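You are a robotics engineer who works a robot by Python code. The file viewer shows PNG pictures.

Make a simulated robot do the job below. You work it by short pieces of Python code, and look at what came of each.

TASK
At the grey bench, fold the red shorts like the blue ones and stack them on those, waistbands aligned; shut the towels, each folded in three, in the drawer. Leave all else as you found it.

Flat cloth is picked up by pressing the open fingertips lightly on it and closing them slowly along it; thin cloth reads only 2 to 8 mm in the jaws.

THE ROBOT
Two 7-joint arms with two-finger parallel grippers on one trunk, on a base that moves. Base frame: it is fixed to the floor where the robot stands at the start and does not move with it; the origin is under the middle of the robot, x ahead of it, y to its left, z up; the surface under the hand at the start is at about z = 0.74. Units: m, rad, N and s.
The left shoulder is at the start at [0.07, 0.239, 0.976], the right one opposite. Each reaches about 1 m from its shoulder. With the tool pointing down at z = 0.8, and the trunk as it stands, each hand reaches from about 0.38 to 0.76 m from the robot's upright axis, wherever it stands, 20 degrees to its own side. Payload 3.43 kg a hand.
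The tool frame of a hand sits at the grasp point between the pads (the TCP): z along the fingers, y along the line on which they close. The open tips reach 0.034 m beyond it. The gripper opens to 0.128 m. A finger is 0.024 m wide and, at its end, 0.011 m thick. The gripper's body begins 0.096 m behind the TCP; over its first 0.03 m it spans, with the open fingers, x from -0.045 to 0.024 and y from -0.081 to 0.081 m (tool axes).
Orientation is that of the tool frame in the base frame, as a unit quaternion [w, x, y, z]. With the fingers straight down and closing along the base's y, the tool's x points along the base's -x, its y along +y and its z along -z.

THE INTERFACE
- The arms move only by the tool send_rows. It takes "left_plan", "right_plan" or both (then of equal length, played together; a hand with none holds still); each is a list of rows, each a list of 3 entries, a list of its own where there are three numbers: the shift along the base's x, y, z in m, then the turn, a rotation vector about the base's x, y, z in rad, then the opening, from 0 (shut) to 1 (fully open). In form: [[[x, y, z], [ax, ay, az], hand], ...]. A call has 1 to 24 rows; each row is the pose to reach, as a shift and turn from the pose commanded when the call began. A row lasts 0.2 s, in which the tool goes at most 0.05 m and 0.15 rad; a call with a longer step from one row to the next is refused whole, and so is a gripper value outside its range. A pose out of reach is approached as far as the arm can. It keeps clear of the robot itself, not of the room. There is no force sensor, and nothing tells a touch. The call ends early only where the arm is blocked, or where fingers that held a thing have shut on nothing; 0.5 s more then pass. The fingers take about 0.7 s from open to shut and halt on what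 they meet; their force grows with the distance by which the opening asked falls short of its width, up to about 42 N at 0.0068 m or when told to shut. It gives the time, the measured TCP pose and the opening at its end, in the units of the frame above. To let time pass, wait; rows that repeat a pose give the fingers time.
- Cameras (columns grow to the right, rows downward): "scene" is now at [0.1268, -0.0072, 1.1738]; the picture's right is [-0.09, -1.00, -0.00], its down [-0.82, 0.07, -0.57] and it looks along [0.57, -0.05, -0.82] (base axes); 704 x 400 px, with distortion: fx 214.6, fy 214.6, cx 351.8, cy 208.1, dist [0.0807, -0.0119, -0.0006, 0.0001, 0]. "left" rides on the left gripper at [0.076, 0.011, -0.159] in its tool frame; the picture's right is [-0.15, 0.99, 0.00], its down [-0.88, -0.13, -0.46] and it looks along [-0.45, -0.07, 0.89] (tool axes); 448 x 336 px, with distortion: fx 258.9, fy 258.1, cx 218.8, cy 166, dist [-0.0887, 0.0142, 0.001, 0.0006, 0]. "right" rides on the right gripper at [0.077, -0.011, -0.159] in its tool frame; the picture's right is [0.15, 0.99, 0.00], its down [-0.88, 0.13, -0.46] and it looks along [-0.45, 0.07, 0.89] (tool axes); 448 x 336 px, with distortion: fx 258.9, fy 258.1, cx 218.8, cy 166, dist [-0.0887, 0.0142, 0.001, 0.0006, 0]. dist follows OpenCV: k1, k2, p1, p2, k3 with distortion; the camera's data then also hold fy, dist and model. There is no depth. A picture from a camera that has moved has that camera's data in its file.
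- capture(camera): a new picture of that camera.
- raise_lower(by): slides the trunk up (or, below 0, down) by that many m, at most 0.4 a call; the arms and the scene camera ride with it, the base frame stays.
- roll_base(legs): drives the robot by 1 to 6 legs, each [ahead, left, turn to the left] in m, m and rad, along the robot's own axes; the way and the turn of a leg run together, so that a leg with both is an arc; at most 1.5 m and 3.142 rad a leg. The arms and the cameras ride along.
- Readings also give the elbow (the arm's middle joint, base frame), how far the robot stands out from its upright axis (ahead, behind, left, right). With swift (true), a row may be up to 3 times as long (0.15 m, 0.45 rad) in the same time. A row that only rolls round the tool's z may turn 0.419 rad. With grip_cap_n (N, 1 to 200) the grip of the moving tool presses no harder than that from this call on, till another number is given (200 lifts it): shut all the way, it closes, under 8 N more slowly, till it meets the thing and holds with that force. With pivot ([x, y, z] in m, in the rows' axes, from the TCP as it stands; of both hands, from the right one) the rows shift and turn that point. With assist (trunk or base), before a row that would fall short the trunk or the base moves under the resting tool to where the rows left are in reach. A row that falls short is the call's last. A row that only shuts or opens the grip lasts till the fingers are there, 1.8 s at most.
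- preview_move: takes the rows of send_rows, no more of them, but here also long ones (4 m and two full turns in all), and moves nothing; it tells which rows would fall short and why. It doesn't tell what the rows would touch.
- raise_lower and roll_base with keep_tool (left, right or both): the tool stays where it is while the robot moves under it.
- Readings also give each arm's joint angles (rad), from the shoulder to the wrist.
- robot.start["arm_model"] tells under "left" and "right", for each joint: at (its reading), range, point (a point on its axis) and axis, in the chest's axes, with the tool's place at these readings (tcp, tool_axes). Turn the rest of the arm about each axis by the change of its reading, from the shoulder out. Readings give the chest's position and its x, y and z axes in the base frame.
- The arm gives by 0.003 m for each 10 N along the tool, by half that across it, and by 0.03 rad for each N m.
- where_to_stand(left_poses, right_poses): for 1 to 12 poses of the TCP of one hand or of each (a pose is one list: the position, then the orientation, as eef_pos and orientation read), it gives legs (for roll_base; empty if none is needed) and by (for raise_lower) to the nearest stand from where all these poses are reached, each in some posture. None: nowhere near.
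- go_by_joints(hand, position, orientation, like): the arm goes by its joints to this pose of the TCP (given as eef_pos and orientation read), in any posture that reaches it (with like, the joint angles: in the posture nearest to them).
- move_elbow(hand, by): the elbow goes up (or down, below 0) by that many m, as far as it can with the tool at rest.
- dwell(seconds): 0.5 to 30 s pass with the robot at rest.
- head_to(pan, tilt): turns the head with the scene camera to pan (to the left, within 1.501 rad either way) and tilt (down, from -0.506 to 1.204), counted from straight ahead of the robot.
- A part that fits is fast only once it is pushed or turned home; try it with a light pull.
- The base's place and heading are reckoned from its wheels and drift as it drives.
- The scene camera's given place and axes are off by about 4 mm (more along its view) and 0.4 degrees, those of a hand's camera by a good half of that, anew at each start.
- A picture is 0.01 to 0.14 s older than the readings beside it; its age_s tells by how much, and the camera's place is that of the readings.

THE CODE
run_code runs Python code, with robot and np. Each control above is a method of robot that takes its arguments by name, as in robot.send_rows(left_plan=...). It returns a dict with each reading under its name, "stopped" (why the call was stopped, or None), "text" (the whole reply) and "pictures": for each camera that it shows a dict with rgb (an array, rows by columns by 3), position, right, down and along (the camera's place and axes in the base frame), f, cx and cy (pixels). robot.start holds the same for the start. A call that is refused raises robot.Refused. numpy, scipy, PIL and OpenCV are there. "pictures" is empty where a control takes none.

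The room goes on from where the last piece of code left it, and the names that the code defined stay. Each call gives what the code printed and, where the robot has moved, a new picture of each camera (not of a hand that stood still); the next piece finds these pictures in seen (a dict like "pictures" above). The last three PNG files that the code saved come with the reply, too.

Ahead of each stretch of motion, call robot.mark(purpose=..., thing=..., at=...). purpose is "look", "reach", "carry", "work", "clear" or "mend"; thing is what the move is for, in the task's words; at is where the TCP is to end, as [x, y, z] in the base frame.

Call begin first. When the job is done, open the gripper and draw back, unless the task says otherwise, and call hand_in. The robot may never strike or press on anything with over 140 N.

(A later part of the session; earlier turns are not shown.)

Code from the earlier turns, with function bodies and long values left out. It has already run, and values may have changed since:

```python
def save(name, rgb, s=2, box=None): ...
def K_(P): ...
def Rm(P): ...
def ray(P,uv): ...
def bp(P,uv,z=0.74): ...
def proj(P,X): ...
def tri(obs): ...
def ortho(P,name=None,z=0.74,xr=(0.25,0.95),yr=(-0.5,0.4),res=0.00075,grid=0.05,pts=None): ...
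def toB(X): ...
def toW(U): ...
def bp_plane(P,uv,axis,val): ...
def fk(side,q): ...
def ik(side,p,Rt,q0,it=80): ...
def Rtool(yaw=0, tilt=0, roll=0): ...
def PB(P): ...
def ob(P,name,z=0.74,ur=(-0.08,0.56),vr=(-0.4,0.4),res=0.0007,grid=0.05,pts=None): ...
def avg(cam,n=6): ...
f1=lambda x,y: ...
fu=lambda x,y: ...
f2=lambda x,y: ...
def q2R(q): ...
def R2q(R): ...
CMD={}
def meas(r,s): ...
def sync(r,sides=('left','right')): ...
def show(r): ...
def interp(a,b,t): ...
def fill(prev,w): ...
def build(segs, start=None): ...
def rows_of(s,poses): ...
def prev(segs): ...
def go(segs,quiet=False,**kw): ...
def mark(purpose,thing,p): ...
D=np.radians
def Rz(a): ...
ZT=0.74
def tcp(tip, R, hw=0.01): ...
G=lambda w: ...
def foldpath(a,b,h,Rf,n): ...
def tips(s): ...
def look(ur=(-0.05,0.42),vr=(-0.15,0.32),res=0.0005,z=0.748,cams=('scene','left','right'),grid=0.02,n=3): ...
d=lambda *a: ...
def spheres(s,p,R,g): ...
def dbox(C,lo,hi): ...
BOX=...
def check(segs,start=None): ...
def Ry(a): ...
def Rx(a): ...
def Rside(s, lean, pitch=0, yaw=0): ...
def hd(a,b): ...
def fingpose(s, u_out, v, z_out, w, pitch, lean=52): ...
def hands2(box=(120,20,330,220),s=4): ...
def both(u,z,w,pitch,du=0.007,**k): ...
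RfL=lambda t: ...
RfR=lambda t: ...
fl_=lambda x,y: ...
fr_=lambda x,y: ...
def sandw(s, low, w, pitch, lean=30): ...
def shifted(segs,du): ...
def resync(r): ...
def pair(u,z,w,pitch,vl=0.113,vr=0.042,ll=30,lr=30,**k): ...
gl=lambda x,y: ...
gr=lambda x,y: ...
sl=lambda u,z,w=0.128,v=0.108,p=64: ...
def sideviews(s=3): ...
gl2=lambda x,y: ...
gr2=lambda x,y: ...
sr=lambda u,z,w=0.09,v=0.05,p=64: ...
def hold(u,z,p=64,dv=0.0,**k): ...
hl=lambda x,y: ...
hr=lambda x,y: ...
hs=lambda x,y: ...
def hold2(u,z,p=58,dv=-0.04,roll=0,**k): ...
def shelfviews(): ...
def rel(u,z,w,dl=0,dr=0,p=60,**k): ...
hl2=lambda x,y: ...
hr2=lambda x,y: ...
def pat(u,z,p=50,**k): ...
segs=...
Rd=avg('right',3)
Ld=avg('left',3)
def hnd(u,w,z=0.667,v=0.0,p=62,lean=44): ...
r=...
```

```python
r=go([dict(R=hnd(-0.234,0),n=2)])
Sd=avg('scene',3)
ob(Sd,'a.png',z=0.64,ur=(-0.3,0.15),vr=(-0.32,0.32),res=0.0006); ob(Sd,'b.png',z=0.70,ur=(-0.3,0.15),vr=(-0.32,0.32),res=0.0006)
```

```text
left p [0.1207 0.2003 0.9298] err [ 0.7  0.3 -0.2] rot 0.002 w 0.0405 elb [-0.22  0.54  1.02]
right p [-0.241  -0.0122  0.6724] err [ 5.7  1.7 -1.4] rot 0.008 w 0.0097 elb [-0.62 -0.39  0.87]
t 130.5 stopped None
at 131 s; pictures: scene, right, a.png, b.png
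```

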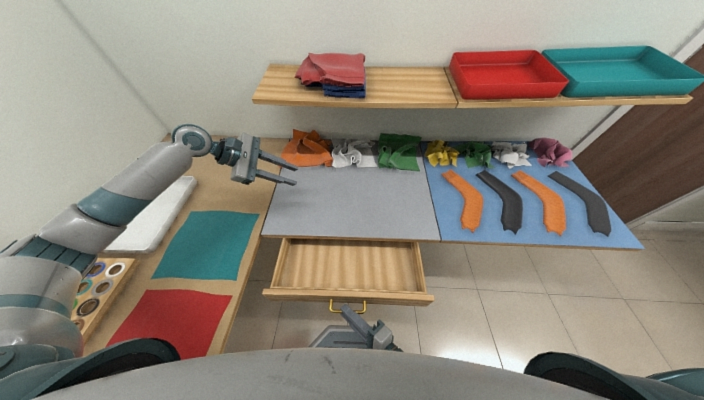

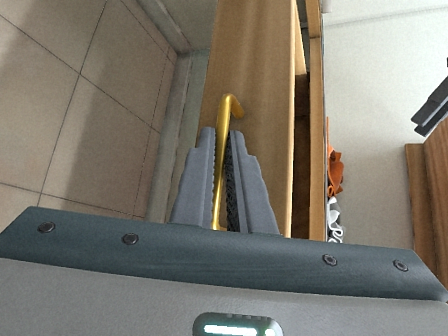

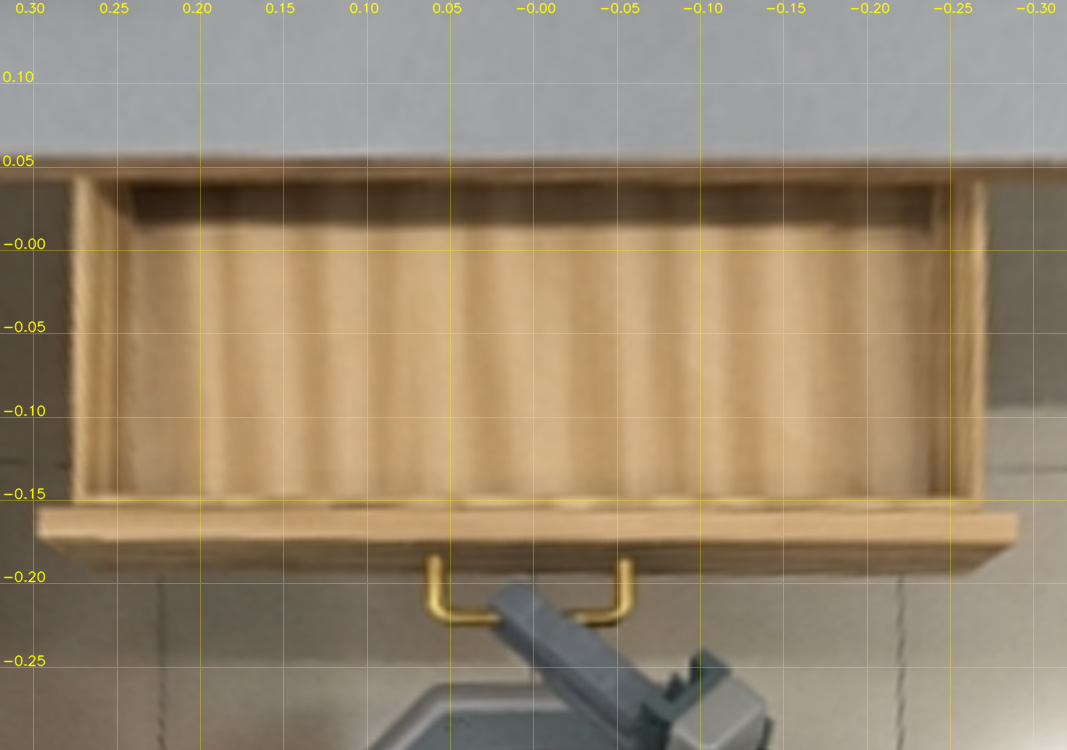

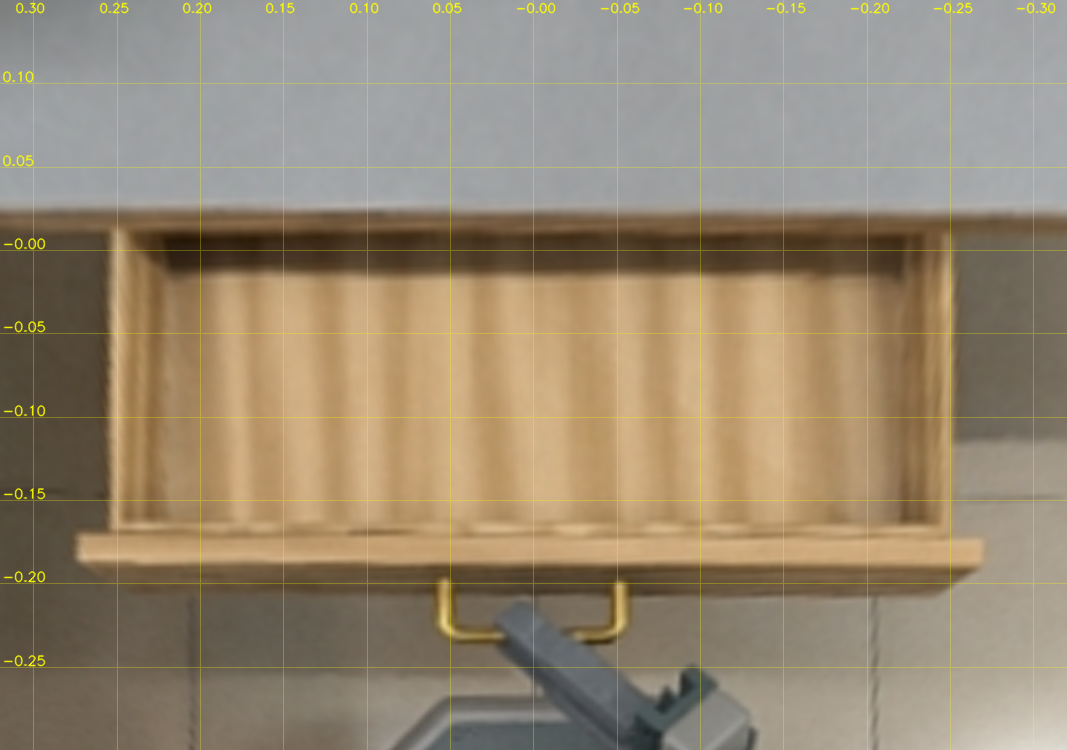

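```python
u=-0.234
while u>-0.325:
    u-=0.013
    r=go([dict(R=hnd(u,0),n=1)],quiet=True); e=(meas(r,'right')[0]-CMD['right'][0])[0]
    print(round(u,3),round(e*1000,1),r['right_width'],r['stopped'])
    if e>0.0085 or r['stopped']: break
Sd=avg('scene',3)
ob(Sd,'a.png',z=0.64,ur=(-0.36,0.12),vr=(-0.32,0.32),res=0.0006)
```

```text
-0.247 6.0 0.0097 None
-0.26 5.8 0.0097 None
-0.273 5.9 0.0097 None
-0.286 5.9 0.0097 None
-0.299 6.4 0.0097 None
-0.312 5.9 0.0097 None
-0.325 6.6 0.0097 None
at 135 s; pictures: scene, right, a.png
```

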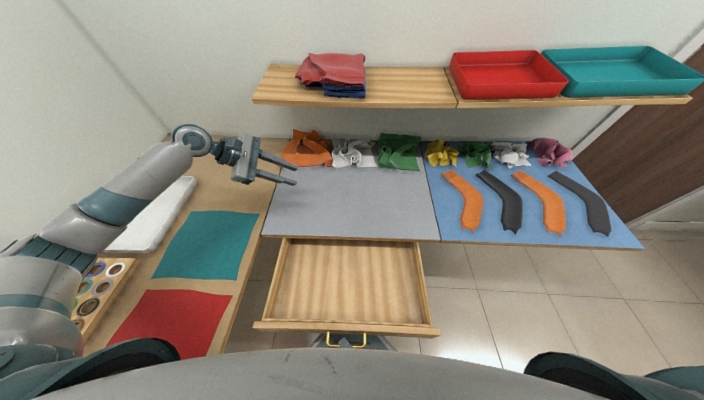

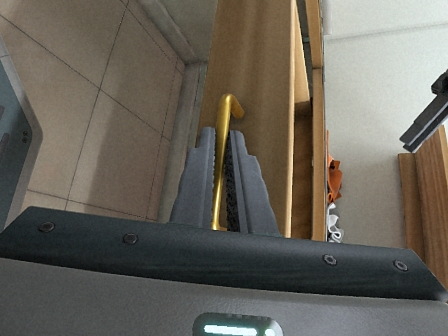

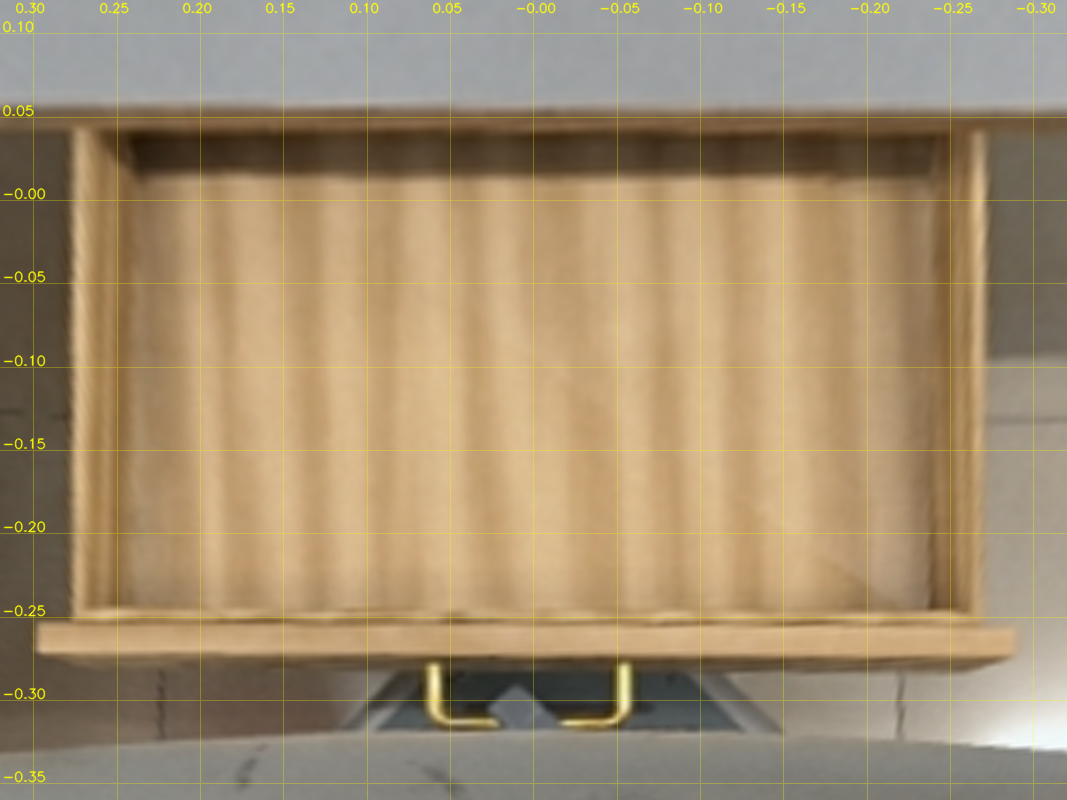

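```python
BOX['drawer']=((-0.29,-0.27,0.628),(-0.255,0.27,0.717)); BOX['handle']=((-0.325,-0.06,0.66),(-0.29,0.057,0.674))
BOX['dl']=((-0.27,0.238,0.628),(0.0,0.254,0.703)); BOX['dr']=((-0.27,-0.254,0.628),(0.0,-0.238,0.703)); BOX['df']=((-0.27,-0.25,0.628),(0.0,0.25,0.64))
def Rfr(s,tilt,yaw=0,roll=0):
    k=1 if s=='left' else -1
    return Rz(D(-k*yaw))@Rtool(0,D(tilt),D(-k*roll))
def tp(tip,R,w): return (tcp(tip,R),R,G(w))
p0,R0_,_=CMD['right']; p0=p0+d(0.005,0.001,0)
segs=[dict(R=(p0,None,G(0.026)),n=2),dict(R=(p0-0.035*R0_[:,2],None,G(0.03)),n=2),
      dict(R=((-0.345,-0.06,0.765),Rside('right',46,55),G(0.03))),
      dict(R=((-0.17,-0.10,0.82),Rside('right',44,42),G(0.03))),
      dict(R=tp((0.29,-0.083,0.785),Rfr('right',42,15),0.034),L=tp((0.29,0.065,0.785),Rfr('left',42,15),0.034))]
m=check(segs); rr=prev(segs)
```

```text
{'r-drawer': (0.032, 1, 20), 'r-handle': (0.013, 0, 20), 'hands': (0.019, 25)}
26 rows: every row is in reach
at 135 s; pictures: scene
```

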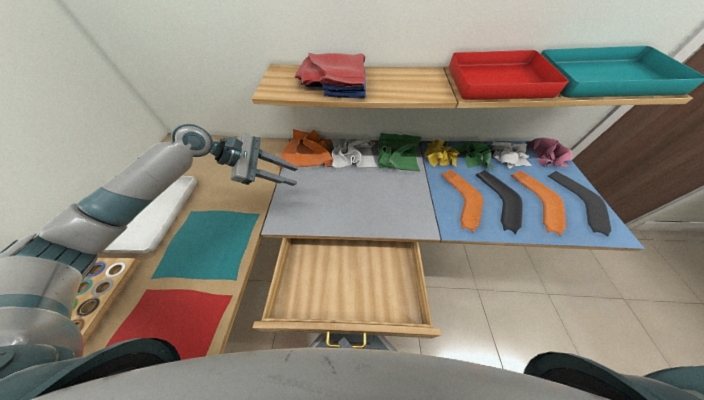

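```python
mark('clear','drawer',segs[2]['R'][0]); r=go(segs[:2],quiet=True)
mark('reach','white towel',segs[-1]['R'][0]); r=go(segs[2:])
def frontviews(s=3):
    Lh=avg('left',3); Rh=avg('right',3)
    save('a.png',Lh['rgb'][::-1,::-1][90:336],s); save('b.png',Rh['rgb'][::-1,::-1][90:336],s); return Lh,Rh
ff=lambda x,y,s=3:(447-(x/s-.5),335-(y/s+90-.5))
Lh,Rh=frontviews()
```

```text
left p [0.2759 0.0684 0.8175] err [ 0.7 -0.6  0.5] rot 0.004 w 0.0343 elb [-0.08  0.38  1.02]
right p [ 0.2758 -0.0876  0.8169] err [ 0.6 -0.6 -0.1] rot 0.006 w 0.0328 elb [-0.11 -0.38  0.96]
t 142.2 stopped None
at 142 s; pictures: scene, right, left, a.png, b.png
```

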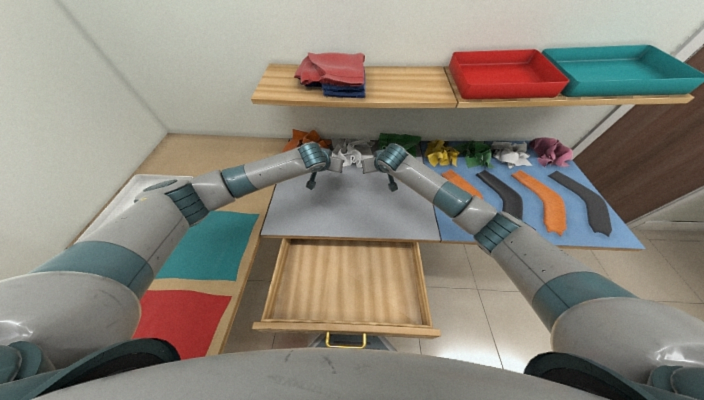

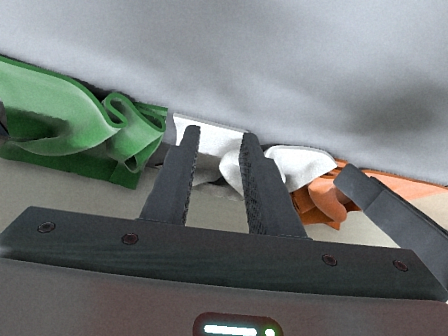

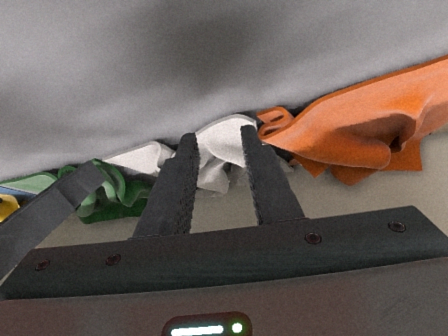

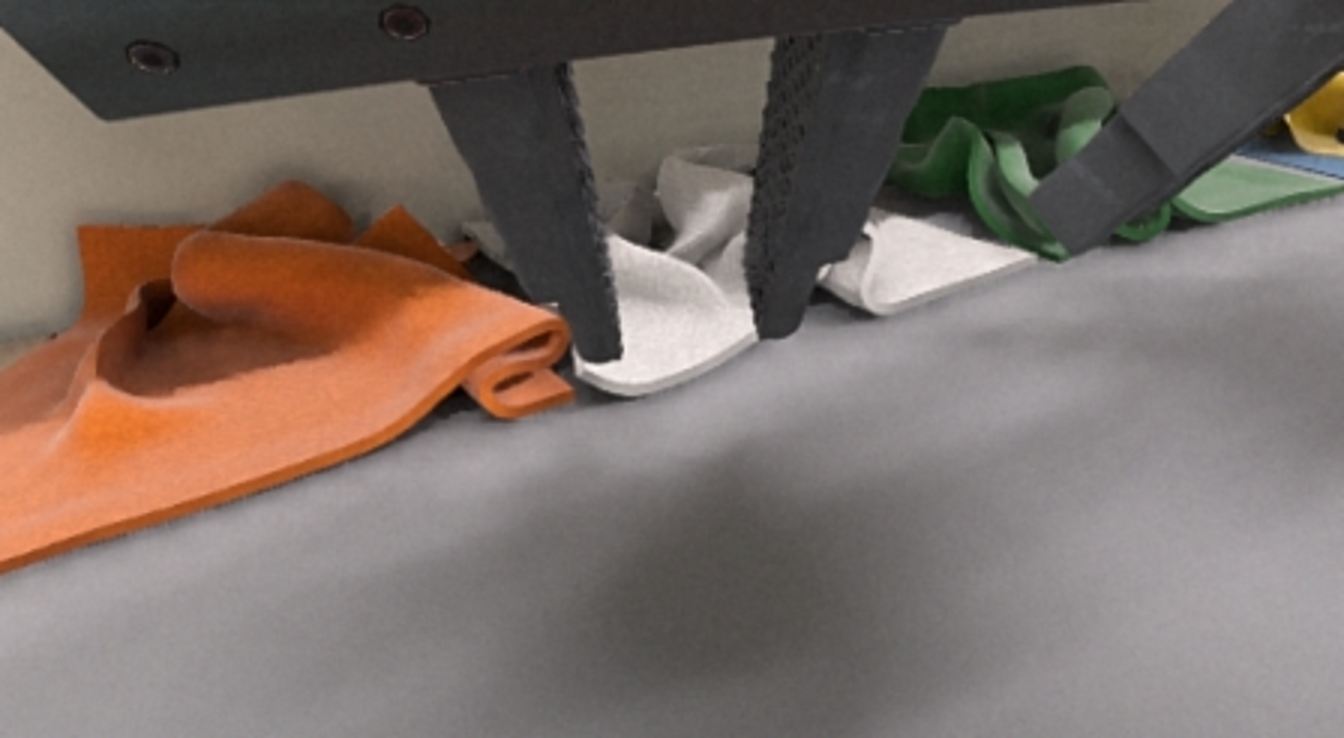

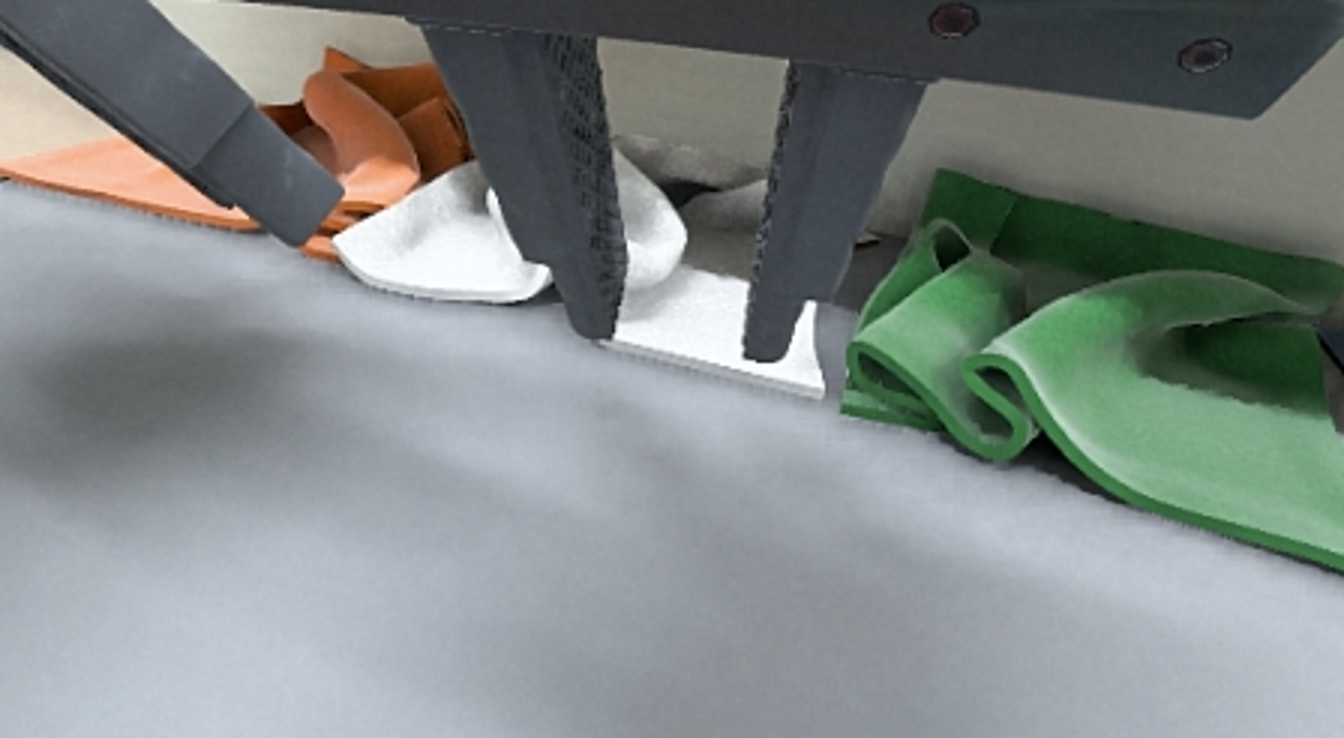

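```python
for n,a,b in [('white R',(1036,255),(823,388)),('white L',(576,358),(333,238)),('white low',(630,386),(375,282))]:
    X,e=tri([(Lh,ff(*a)),(Rh,ff(*b))]); print(n,toB(X),e)
for n,P,a in [('white R',Rh,(823,388)),('green L',Rh,(841,405)),('orange R',Lh,(574,392)),('white R side',Rh,(815,305))]:
    print(n,bp_plane(P,ff(*a),2,0.745))
ob(Lh,'a.png',z=0.745,ur=(0.28,0.5),vr=(-0.15,0.2),res=0.0003,grid=0.02); ob(Rh,'b.png',z=0.745,ur=(0.28,0.5),vr=(-0.22,0.13),res=0.0003,grid=0.02)
```

```text
white R [ 0.3541 -0.1151  0.7461] [array([0. , 0.1]), array([ 0. , -0.2])]
white L [0.3439 0.0873 0.76  ] [array([-0.5, -1.8]), array([-0.4,  1.4])]
white low [0.3476 0.0701 0.7425] [array([-0.3, -1.1]), array([-0.3,  0.9])]
white R [ 0.3562 -0.1149  0.745 ]
green L [ 0.3486 -0.1227  0.745 ]
orange R [0.3518 0.089  0.745 ]
white R side [ 0.4204 -0.0979  0.745 ]
at 142 s; pictures: a.png, b.png
```

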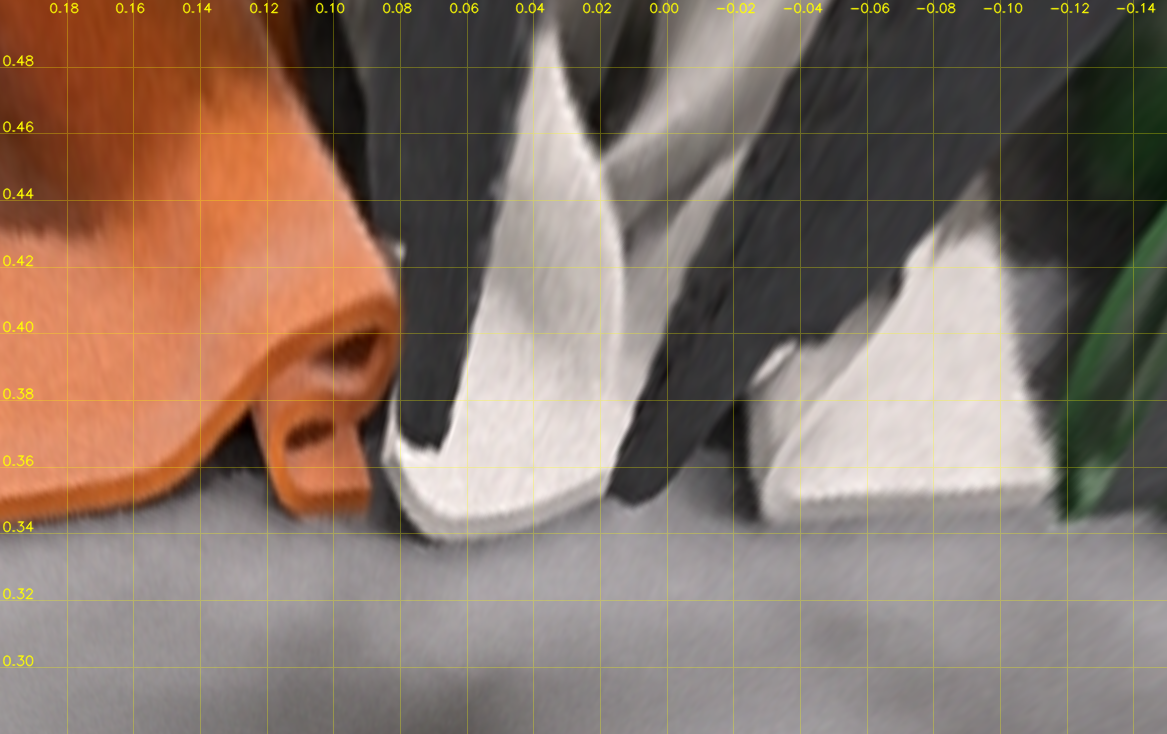

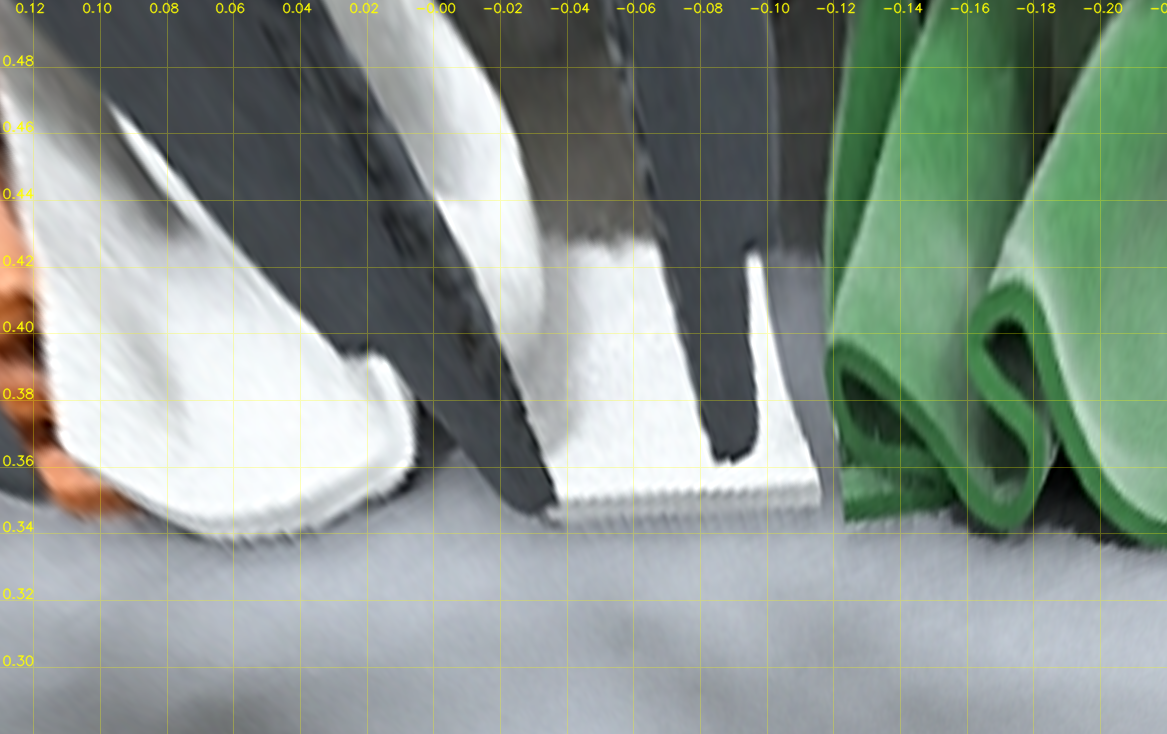

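```python
RLf=Rfr('left',42,15); RRf=Rfr('right',42,15)
cR=d(0.372,-0.087,ZT+0.003); cL=d(0.362,0.053,ZT+0.004)
segs=[dict(R=tp(cR+d(-0.008,0,0.022),RRf,0.032),L=tp(cL+d(-0.008,0.004,0.024),RLf,0.02),n=3),dict(R=tp(cR,RRf,0.032),L=tp(cL,RLf,0.02),n=3)]
m=check(segs); rr=prev(segs)
if 'every row' in rr['text'] and m>0:
    mark('reach','white towel',segs[-1]['R'][0]); r=go(segs); Lh,Rh=frontviews()
```

```text
{'r-bench': (0.037, 5, 17), 'l-bench': (0.038, 5, 17), 'hands': (0.012, 5)}
6 rows: every row is in reach
left p [0.3476 0.0574 0.7768] err [0.4 0.5 0.8] rot 0.005 w 0.0205 elb [-0.06  0.32  1.02]
right p [ 0.3576 -0.0912  0.777 ] err [ 0.4 -0.3  2. ] rot 0.006 w 0.0297 elb [-0.06 -0.34  1.  ]
t 144.2 stopped None
at 144 s; pictures: scene, right, left, a.png, b.png
```

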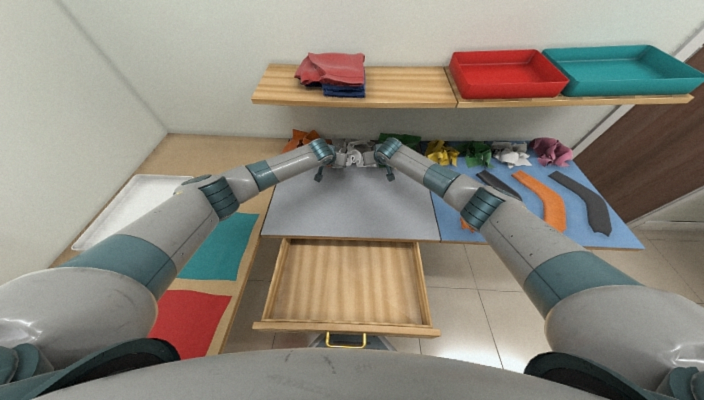

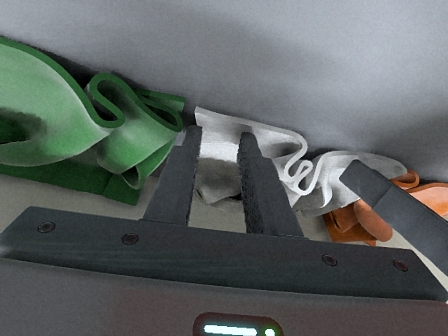

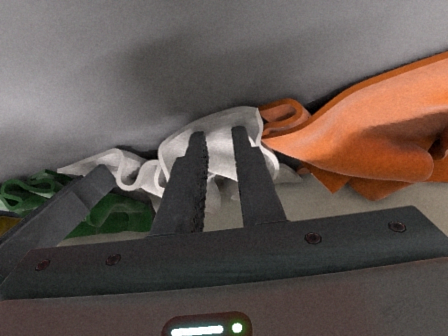

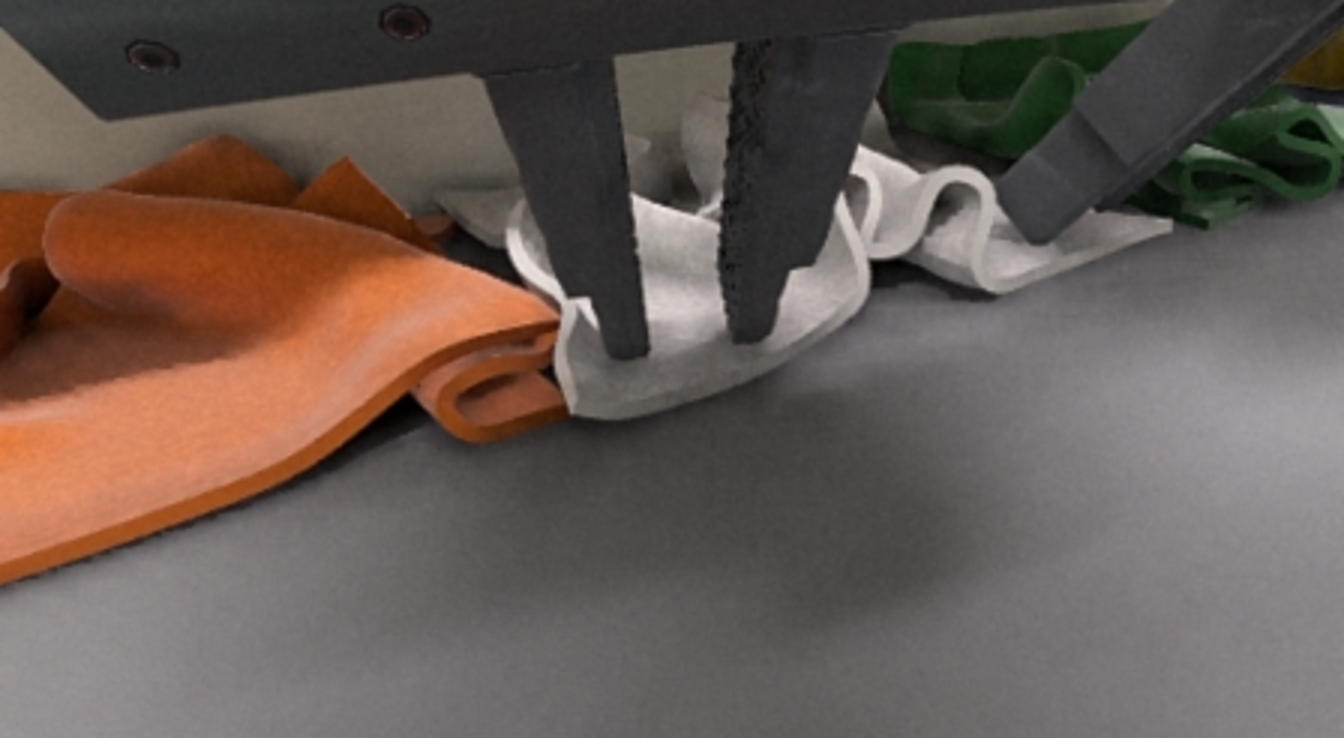

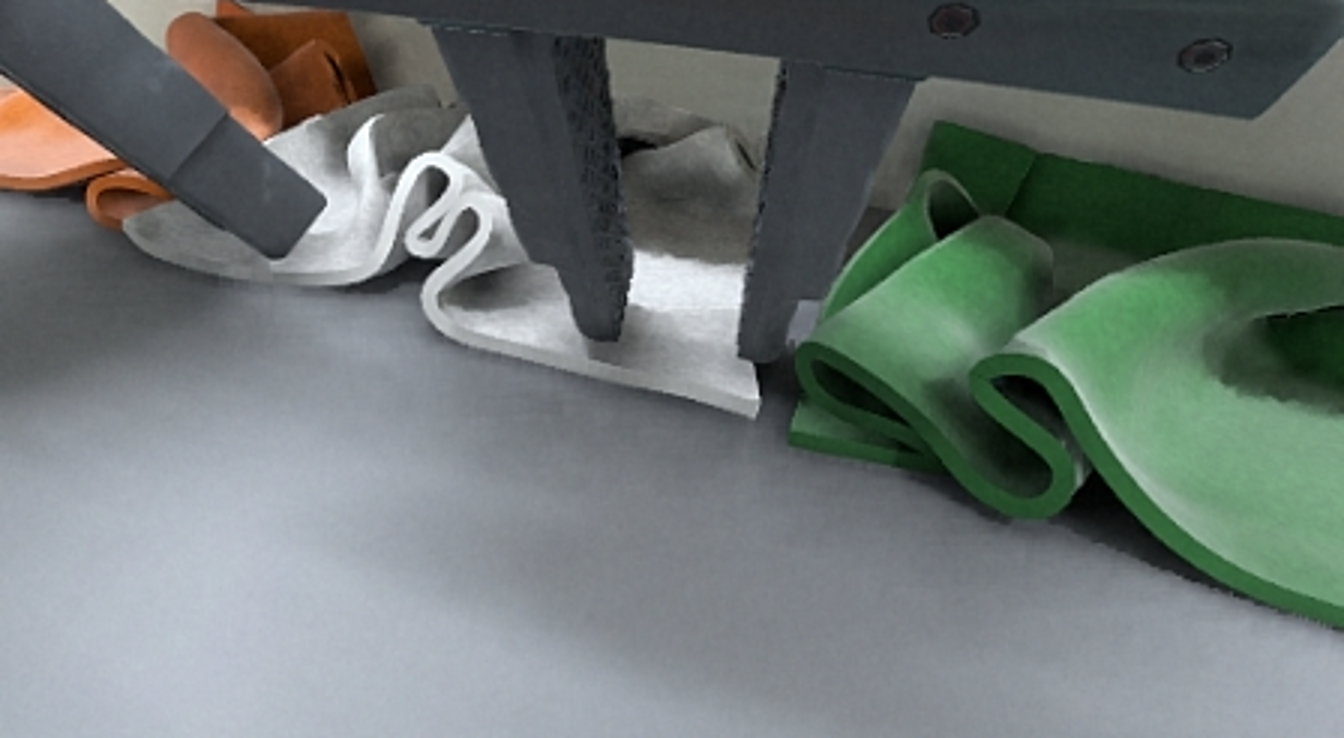

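```python
cR[2]=ZT+0.0015; cL[2]=ZT+0.002
r=go([dict(R=tp(cR,RRf,0.030),L=tp(cL,RLf,0.02),n=1),dict(R=tp(cR+d(0.002,0.008,0),RRf,0.006),n=4),dict(R=(None,None,0))])
if r['right_width']>0.002:
    mark('work','white towel',tcp(cR+d(-0.055,0,0.01),RRf))
    r=go([dict(R=tp(cR+d(-0.055,0.0,0.012),RRf,0),L=tp(cL+d(-0.055,0,0),RLf,0.02),n=4)])
Lh,Rh=frontviews()
```

```text
left p [0.3476 0.0569 0.7763] err [ 0.4 -0.   2.3] rot 0.006 w 0.0205 elb [-0.06  0.32  1.01]
right p [ 0.3598 -0.0835  0.7768] err [ 0.5 -0.6  3.3] rot 0.006 w 0.0035 elb [-0.06 -0.33  1.  ]
t 146.1 stopped None
left p [0.2934 0.0558 0.7762] err [ 1.2 -1.2  2.2] rot 0.008 w 0.0205 elb [-0.08  0.35  1.  ]
right p [ 0.3029 -0.091   0.7857] err [ 0.7 -0.1  0.2] rot 0.005 w 0.0035 elb [-0.08 -0.38  0.99]
t 147.5 stopped None
at 148 s; pictures: scene, right, left, a.png, b.png
```

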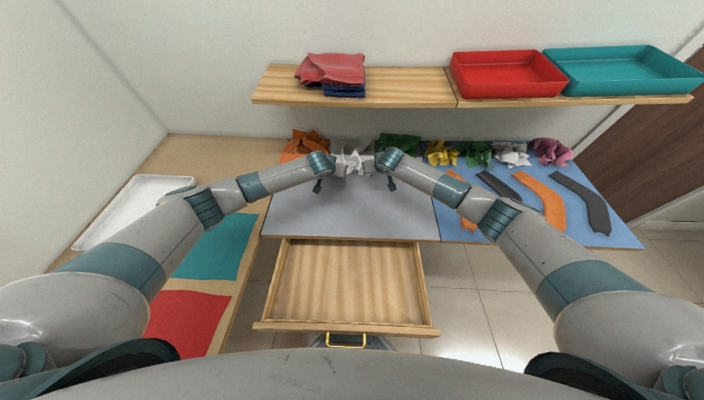

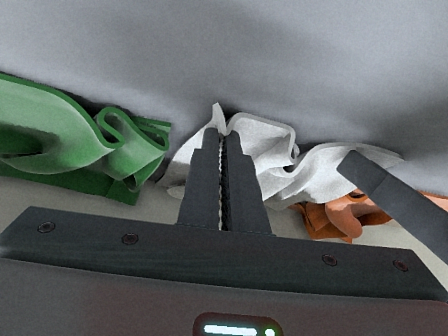

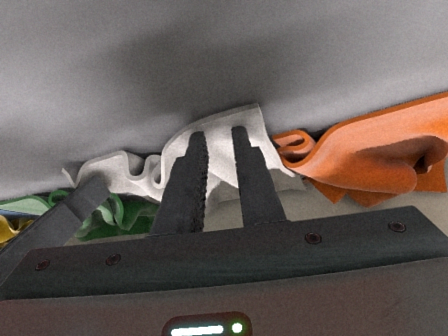

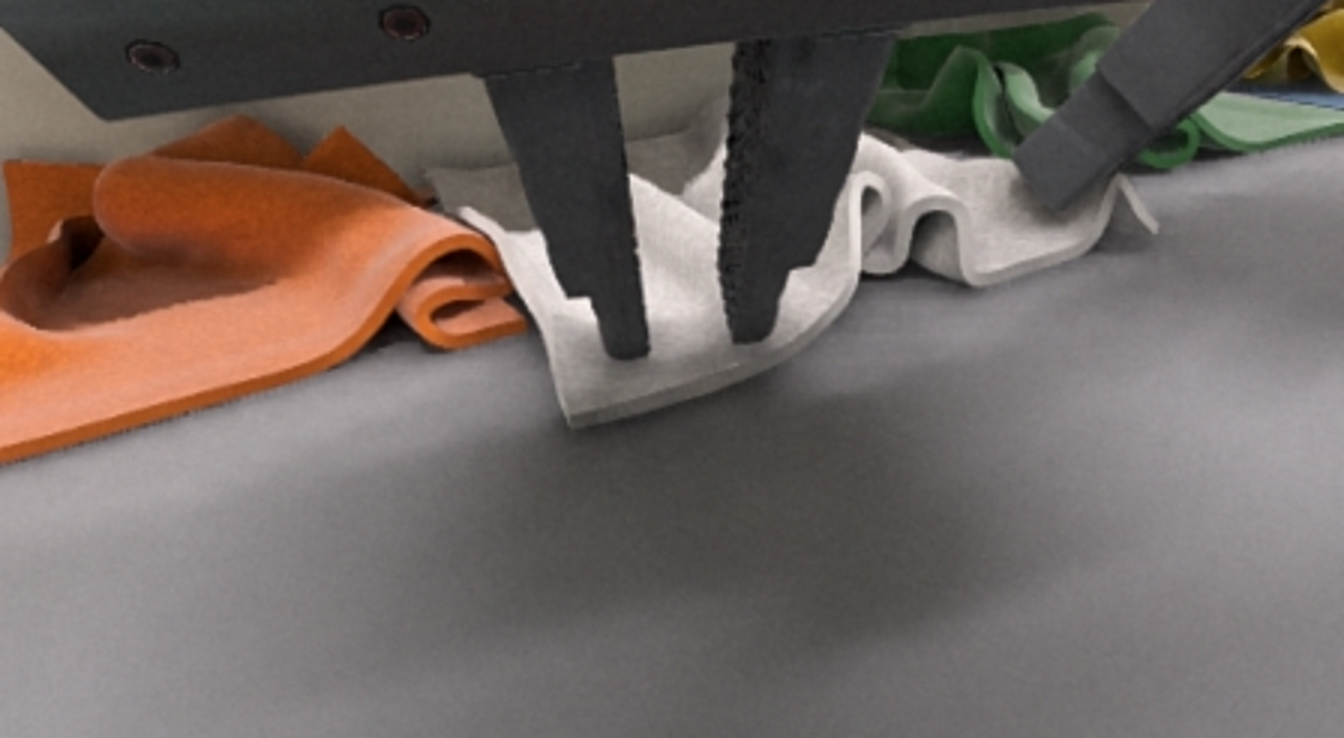

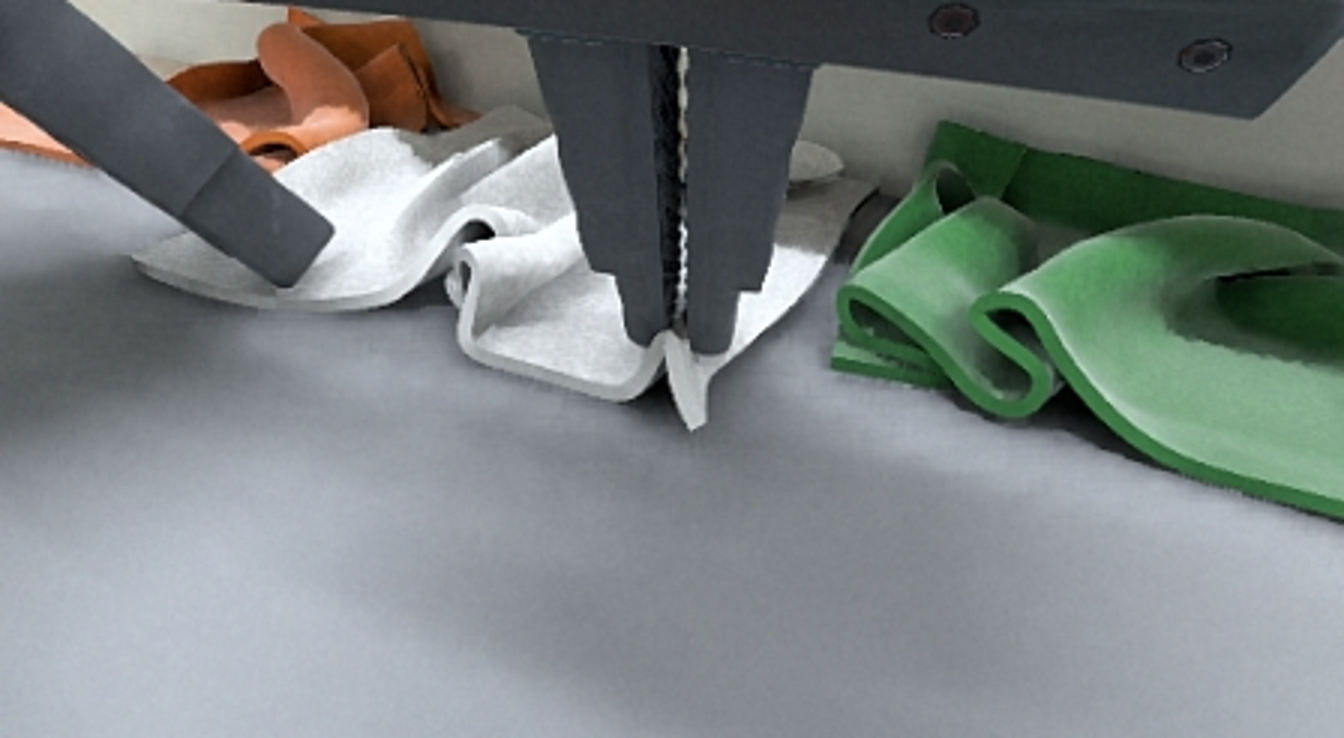

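```python
X,e=tri([(Lh,ff(568,415)),(Rh,ff(133,256))]); print(toB(X),e, bp_plane(Lh,ff(548,345),2,0.749),bp_plane(Lh,ff(568,415),2,0.749))
c=toB(X)
cL=d(c[0]+0.012,c[1]-0.025,ZT+0.0015); print(cL)
mark('reach','white towel',tcp(cL,RLf))
r=go([dict(L=tp(d(0.307,0.055,ZT+0.014),RLf,0.026),n=1),dict(L=tp(cL+d(0,0,0.014),RLf,0.032),n=1),dict(L=tp(cL,RLf,0.032),n=2)])
Lh,Rh=frontviews()
```

```text
[0.2915 0.0897 0.746 ] [array([0. , 0.1]), array([ 0. , -0.1])] [0.322  0.0876 0.749 ] [0.2866 0.0903 0.749 ]
[0.3035 0.0647 0.7415]
left p [0.2891 0.0681 0.776 ] err [ 0.3 -0.5  2.5] rot 0.010 w 0.0323 elb [-0.08  0.37  1.  ]
right p [ 0.3026 -0.0912  0.786 ] err [ 0.4 -0.2  0.5] rot 0.005 w 0.0035 elb [-0.08 -0.38  0.99]
t 148.9 stopped None
at 149 s; pictures: scene, left, a.png, b.png
```

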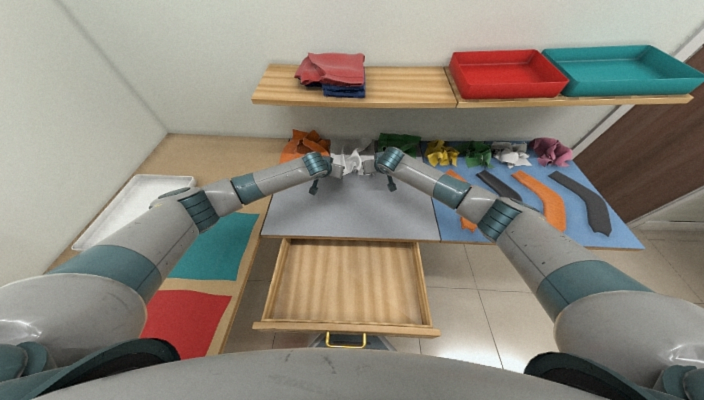

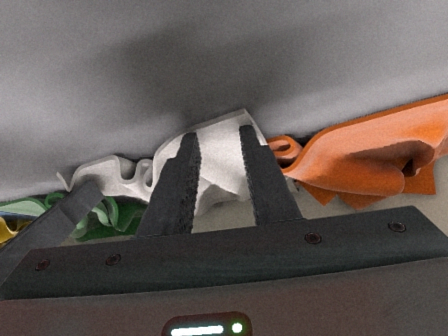

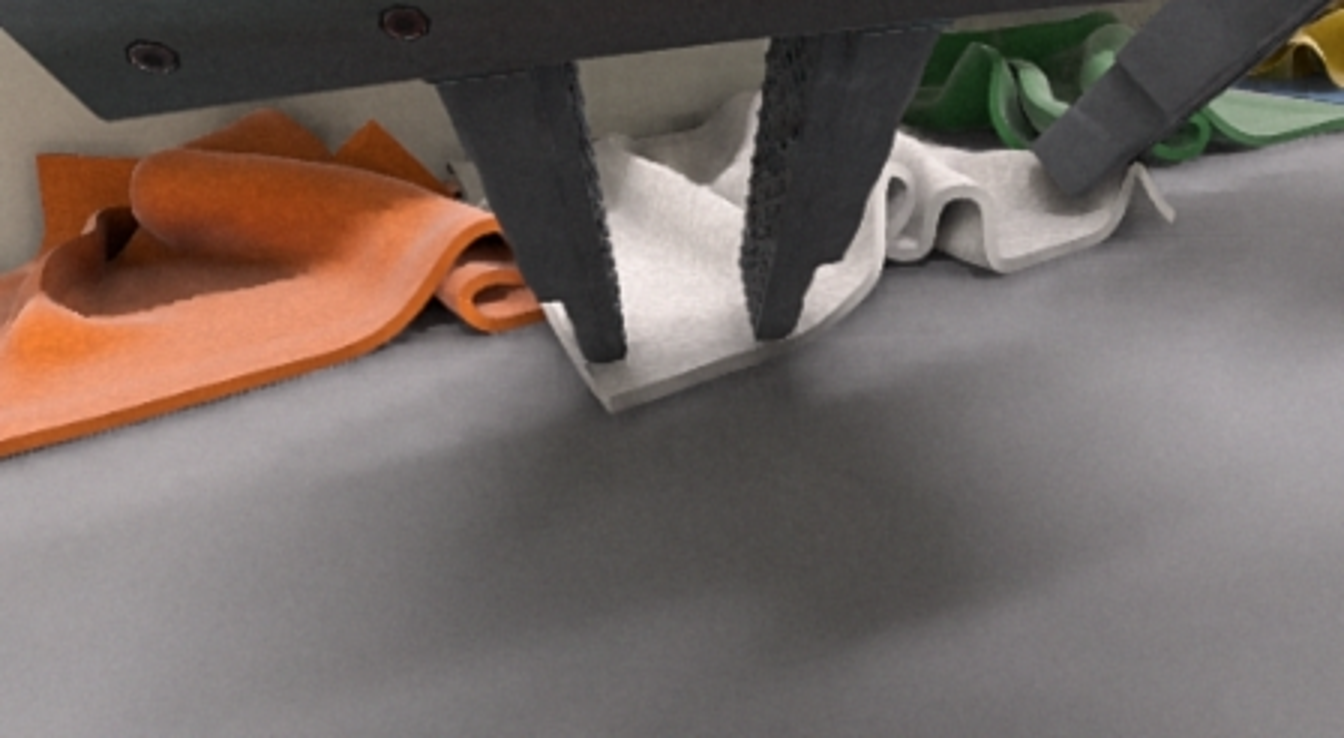

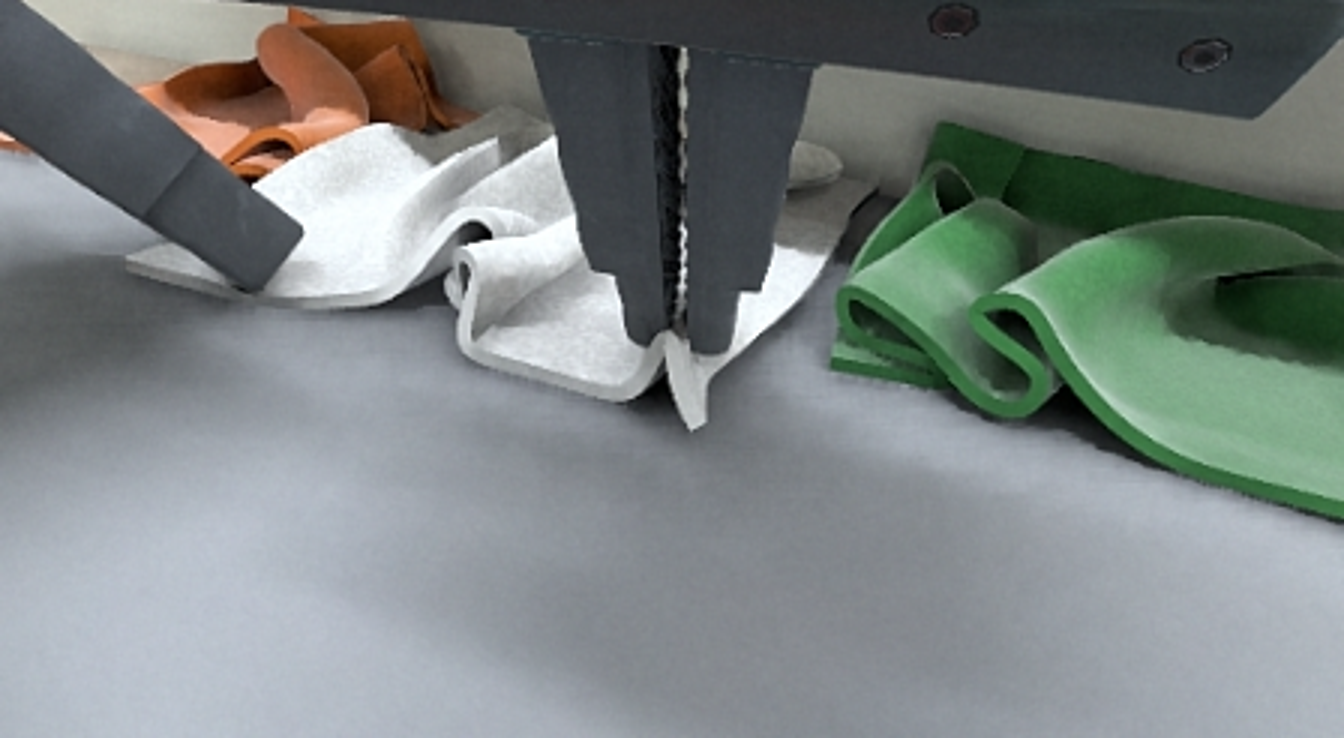

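```python
c2=cL+d(0.008,0.001,0)
r=go([dict(L=tp(cL+d(0.004,0,0.008),RLf,0.032),n=1),dict(L=tp(c2+d(0,0,0.005),RLf,0.032),n=1),dict(L=tp(c2,RLf,0.032),n=1),dict(L=tp(c2+d(0.002,-0.008,0),RLf,0.006),n=4),dict(L=(None,None,0))])
def two(u,z,half,tilt,yaw=0,vc=0.0,w=0,**k):
    return dict(L=tp((u,vc+half,z),Rfr('left',tilt,yaw),w),R=tp((u,vc-half,z),Rfr('right',tilt,yaw),w),**k)
if r['left_width']>0.002:
    segs=[two(0.24,0.79,0.085,40,12,-0.012,n=3),two(0.16,0.86,0.11,32,6,-0.006,n=4)]
    m=check(segs); rr=prev(segs)
    if 'every row' in rr['text'] and m>0:
        mark('work','white towel',segs[-1]['R'][0]); r=go(segs)
Lh,Rh=frontviews(); save('c.png',avg('scene',2)['rgb'],5,(260,120,450,250))
```

```text
left p [0.2998 0.0617 0.7762] err [1.  0.1 2.7] rot 0.008 w 0.0024 elb [-0.08  0.36  1.  ]
right p [ 0.3021 -0.0915  0.7855] err [-0.1 -0.5  0. ] rot 0.005 w 0.0035 elb [-0.08 -0.38  0.99]
t 151.5 stopped None
{'l-bench': (0.052, 0, 20), 'hands': (0.021, 0)}
7 rows: every row is in reach
left p [0.151  0.105  0.8941] err [ 0.5 -0.  -0. ] rot 0.002 w 0.0022 elb [-0.09  0.43  1.04]
right p [ 0.1507 -0.1173  0.894 ] err [ 0.2 -0.3 -0.1] rot 0.003 w 0.0035 elb [-0.09 -0.43  1.01]
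t 153.6 stopped None
at 154 s; pictures: scene, right, left, a.png, b.png, c.png
```

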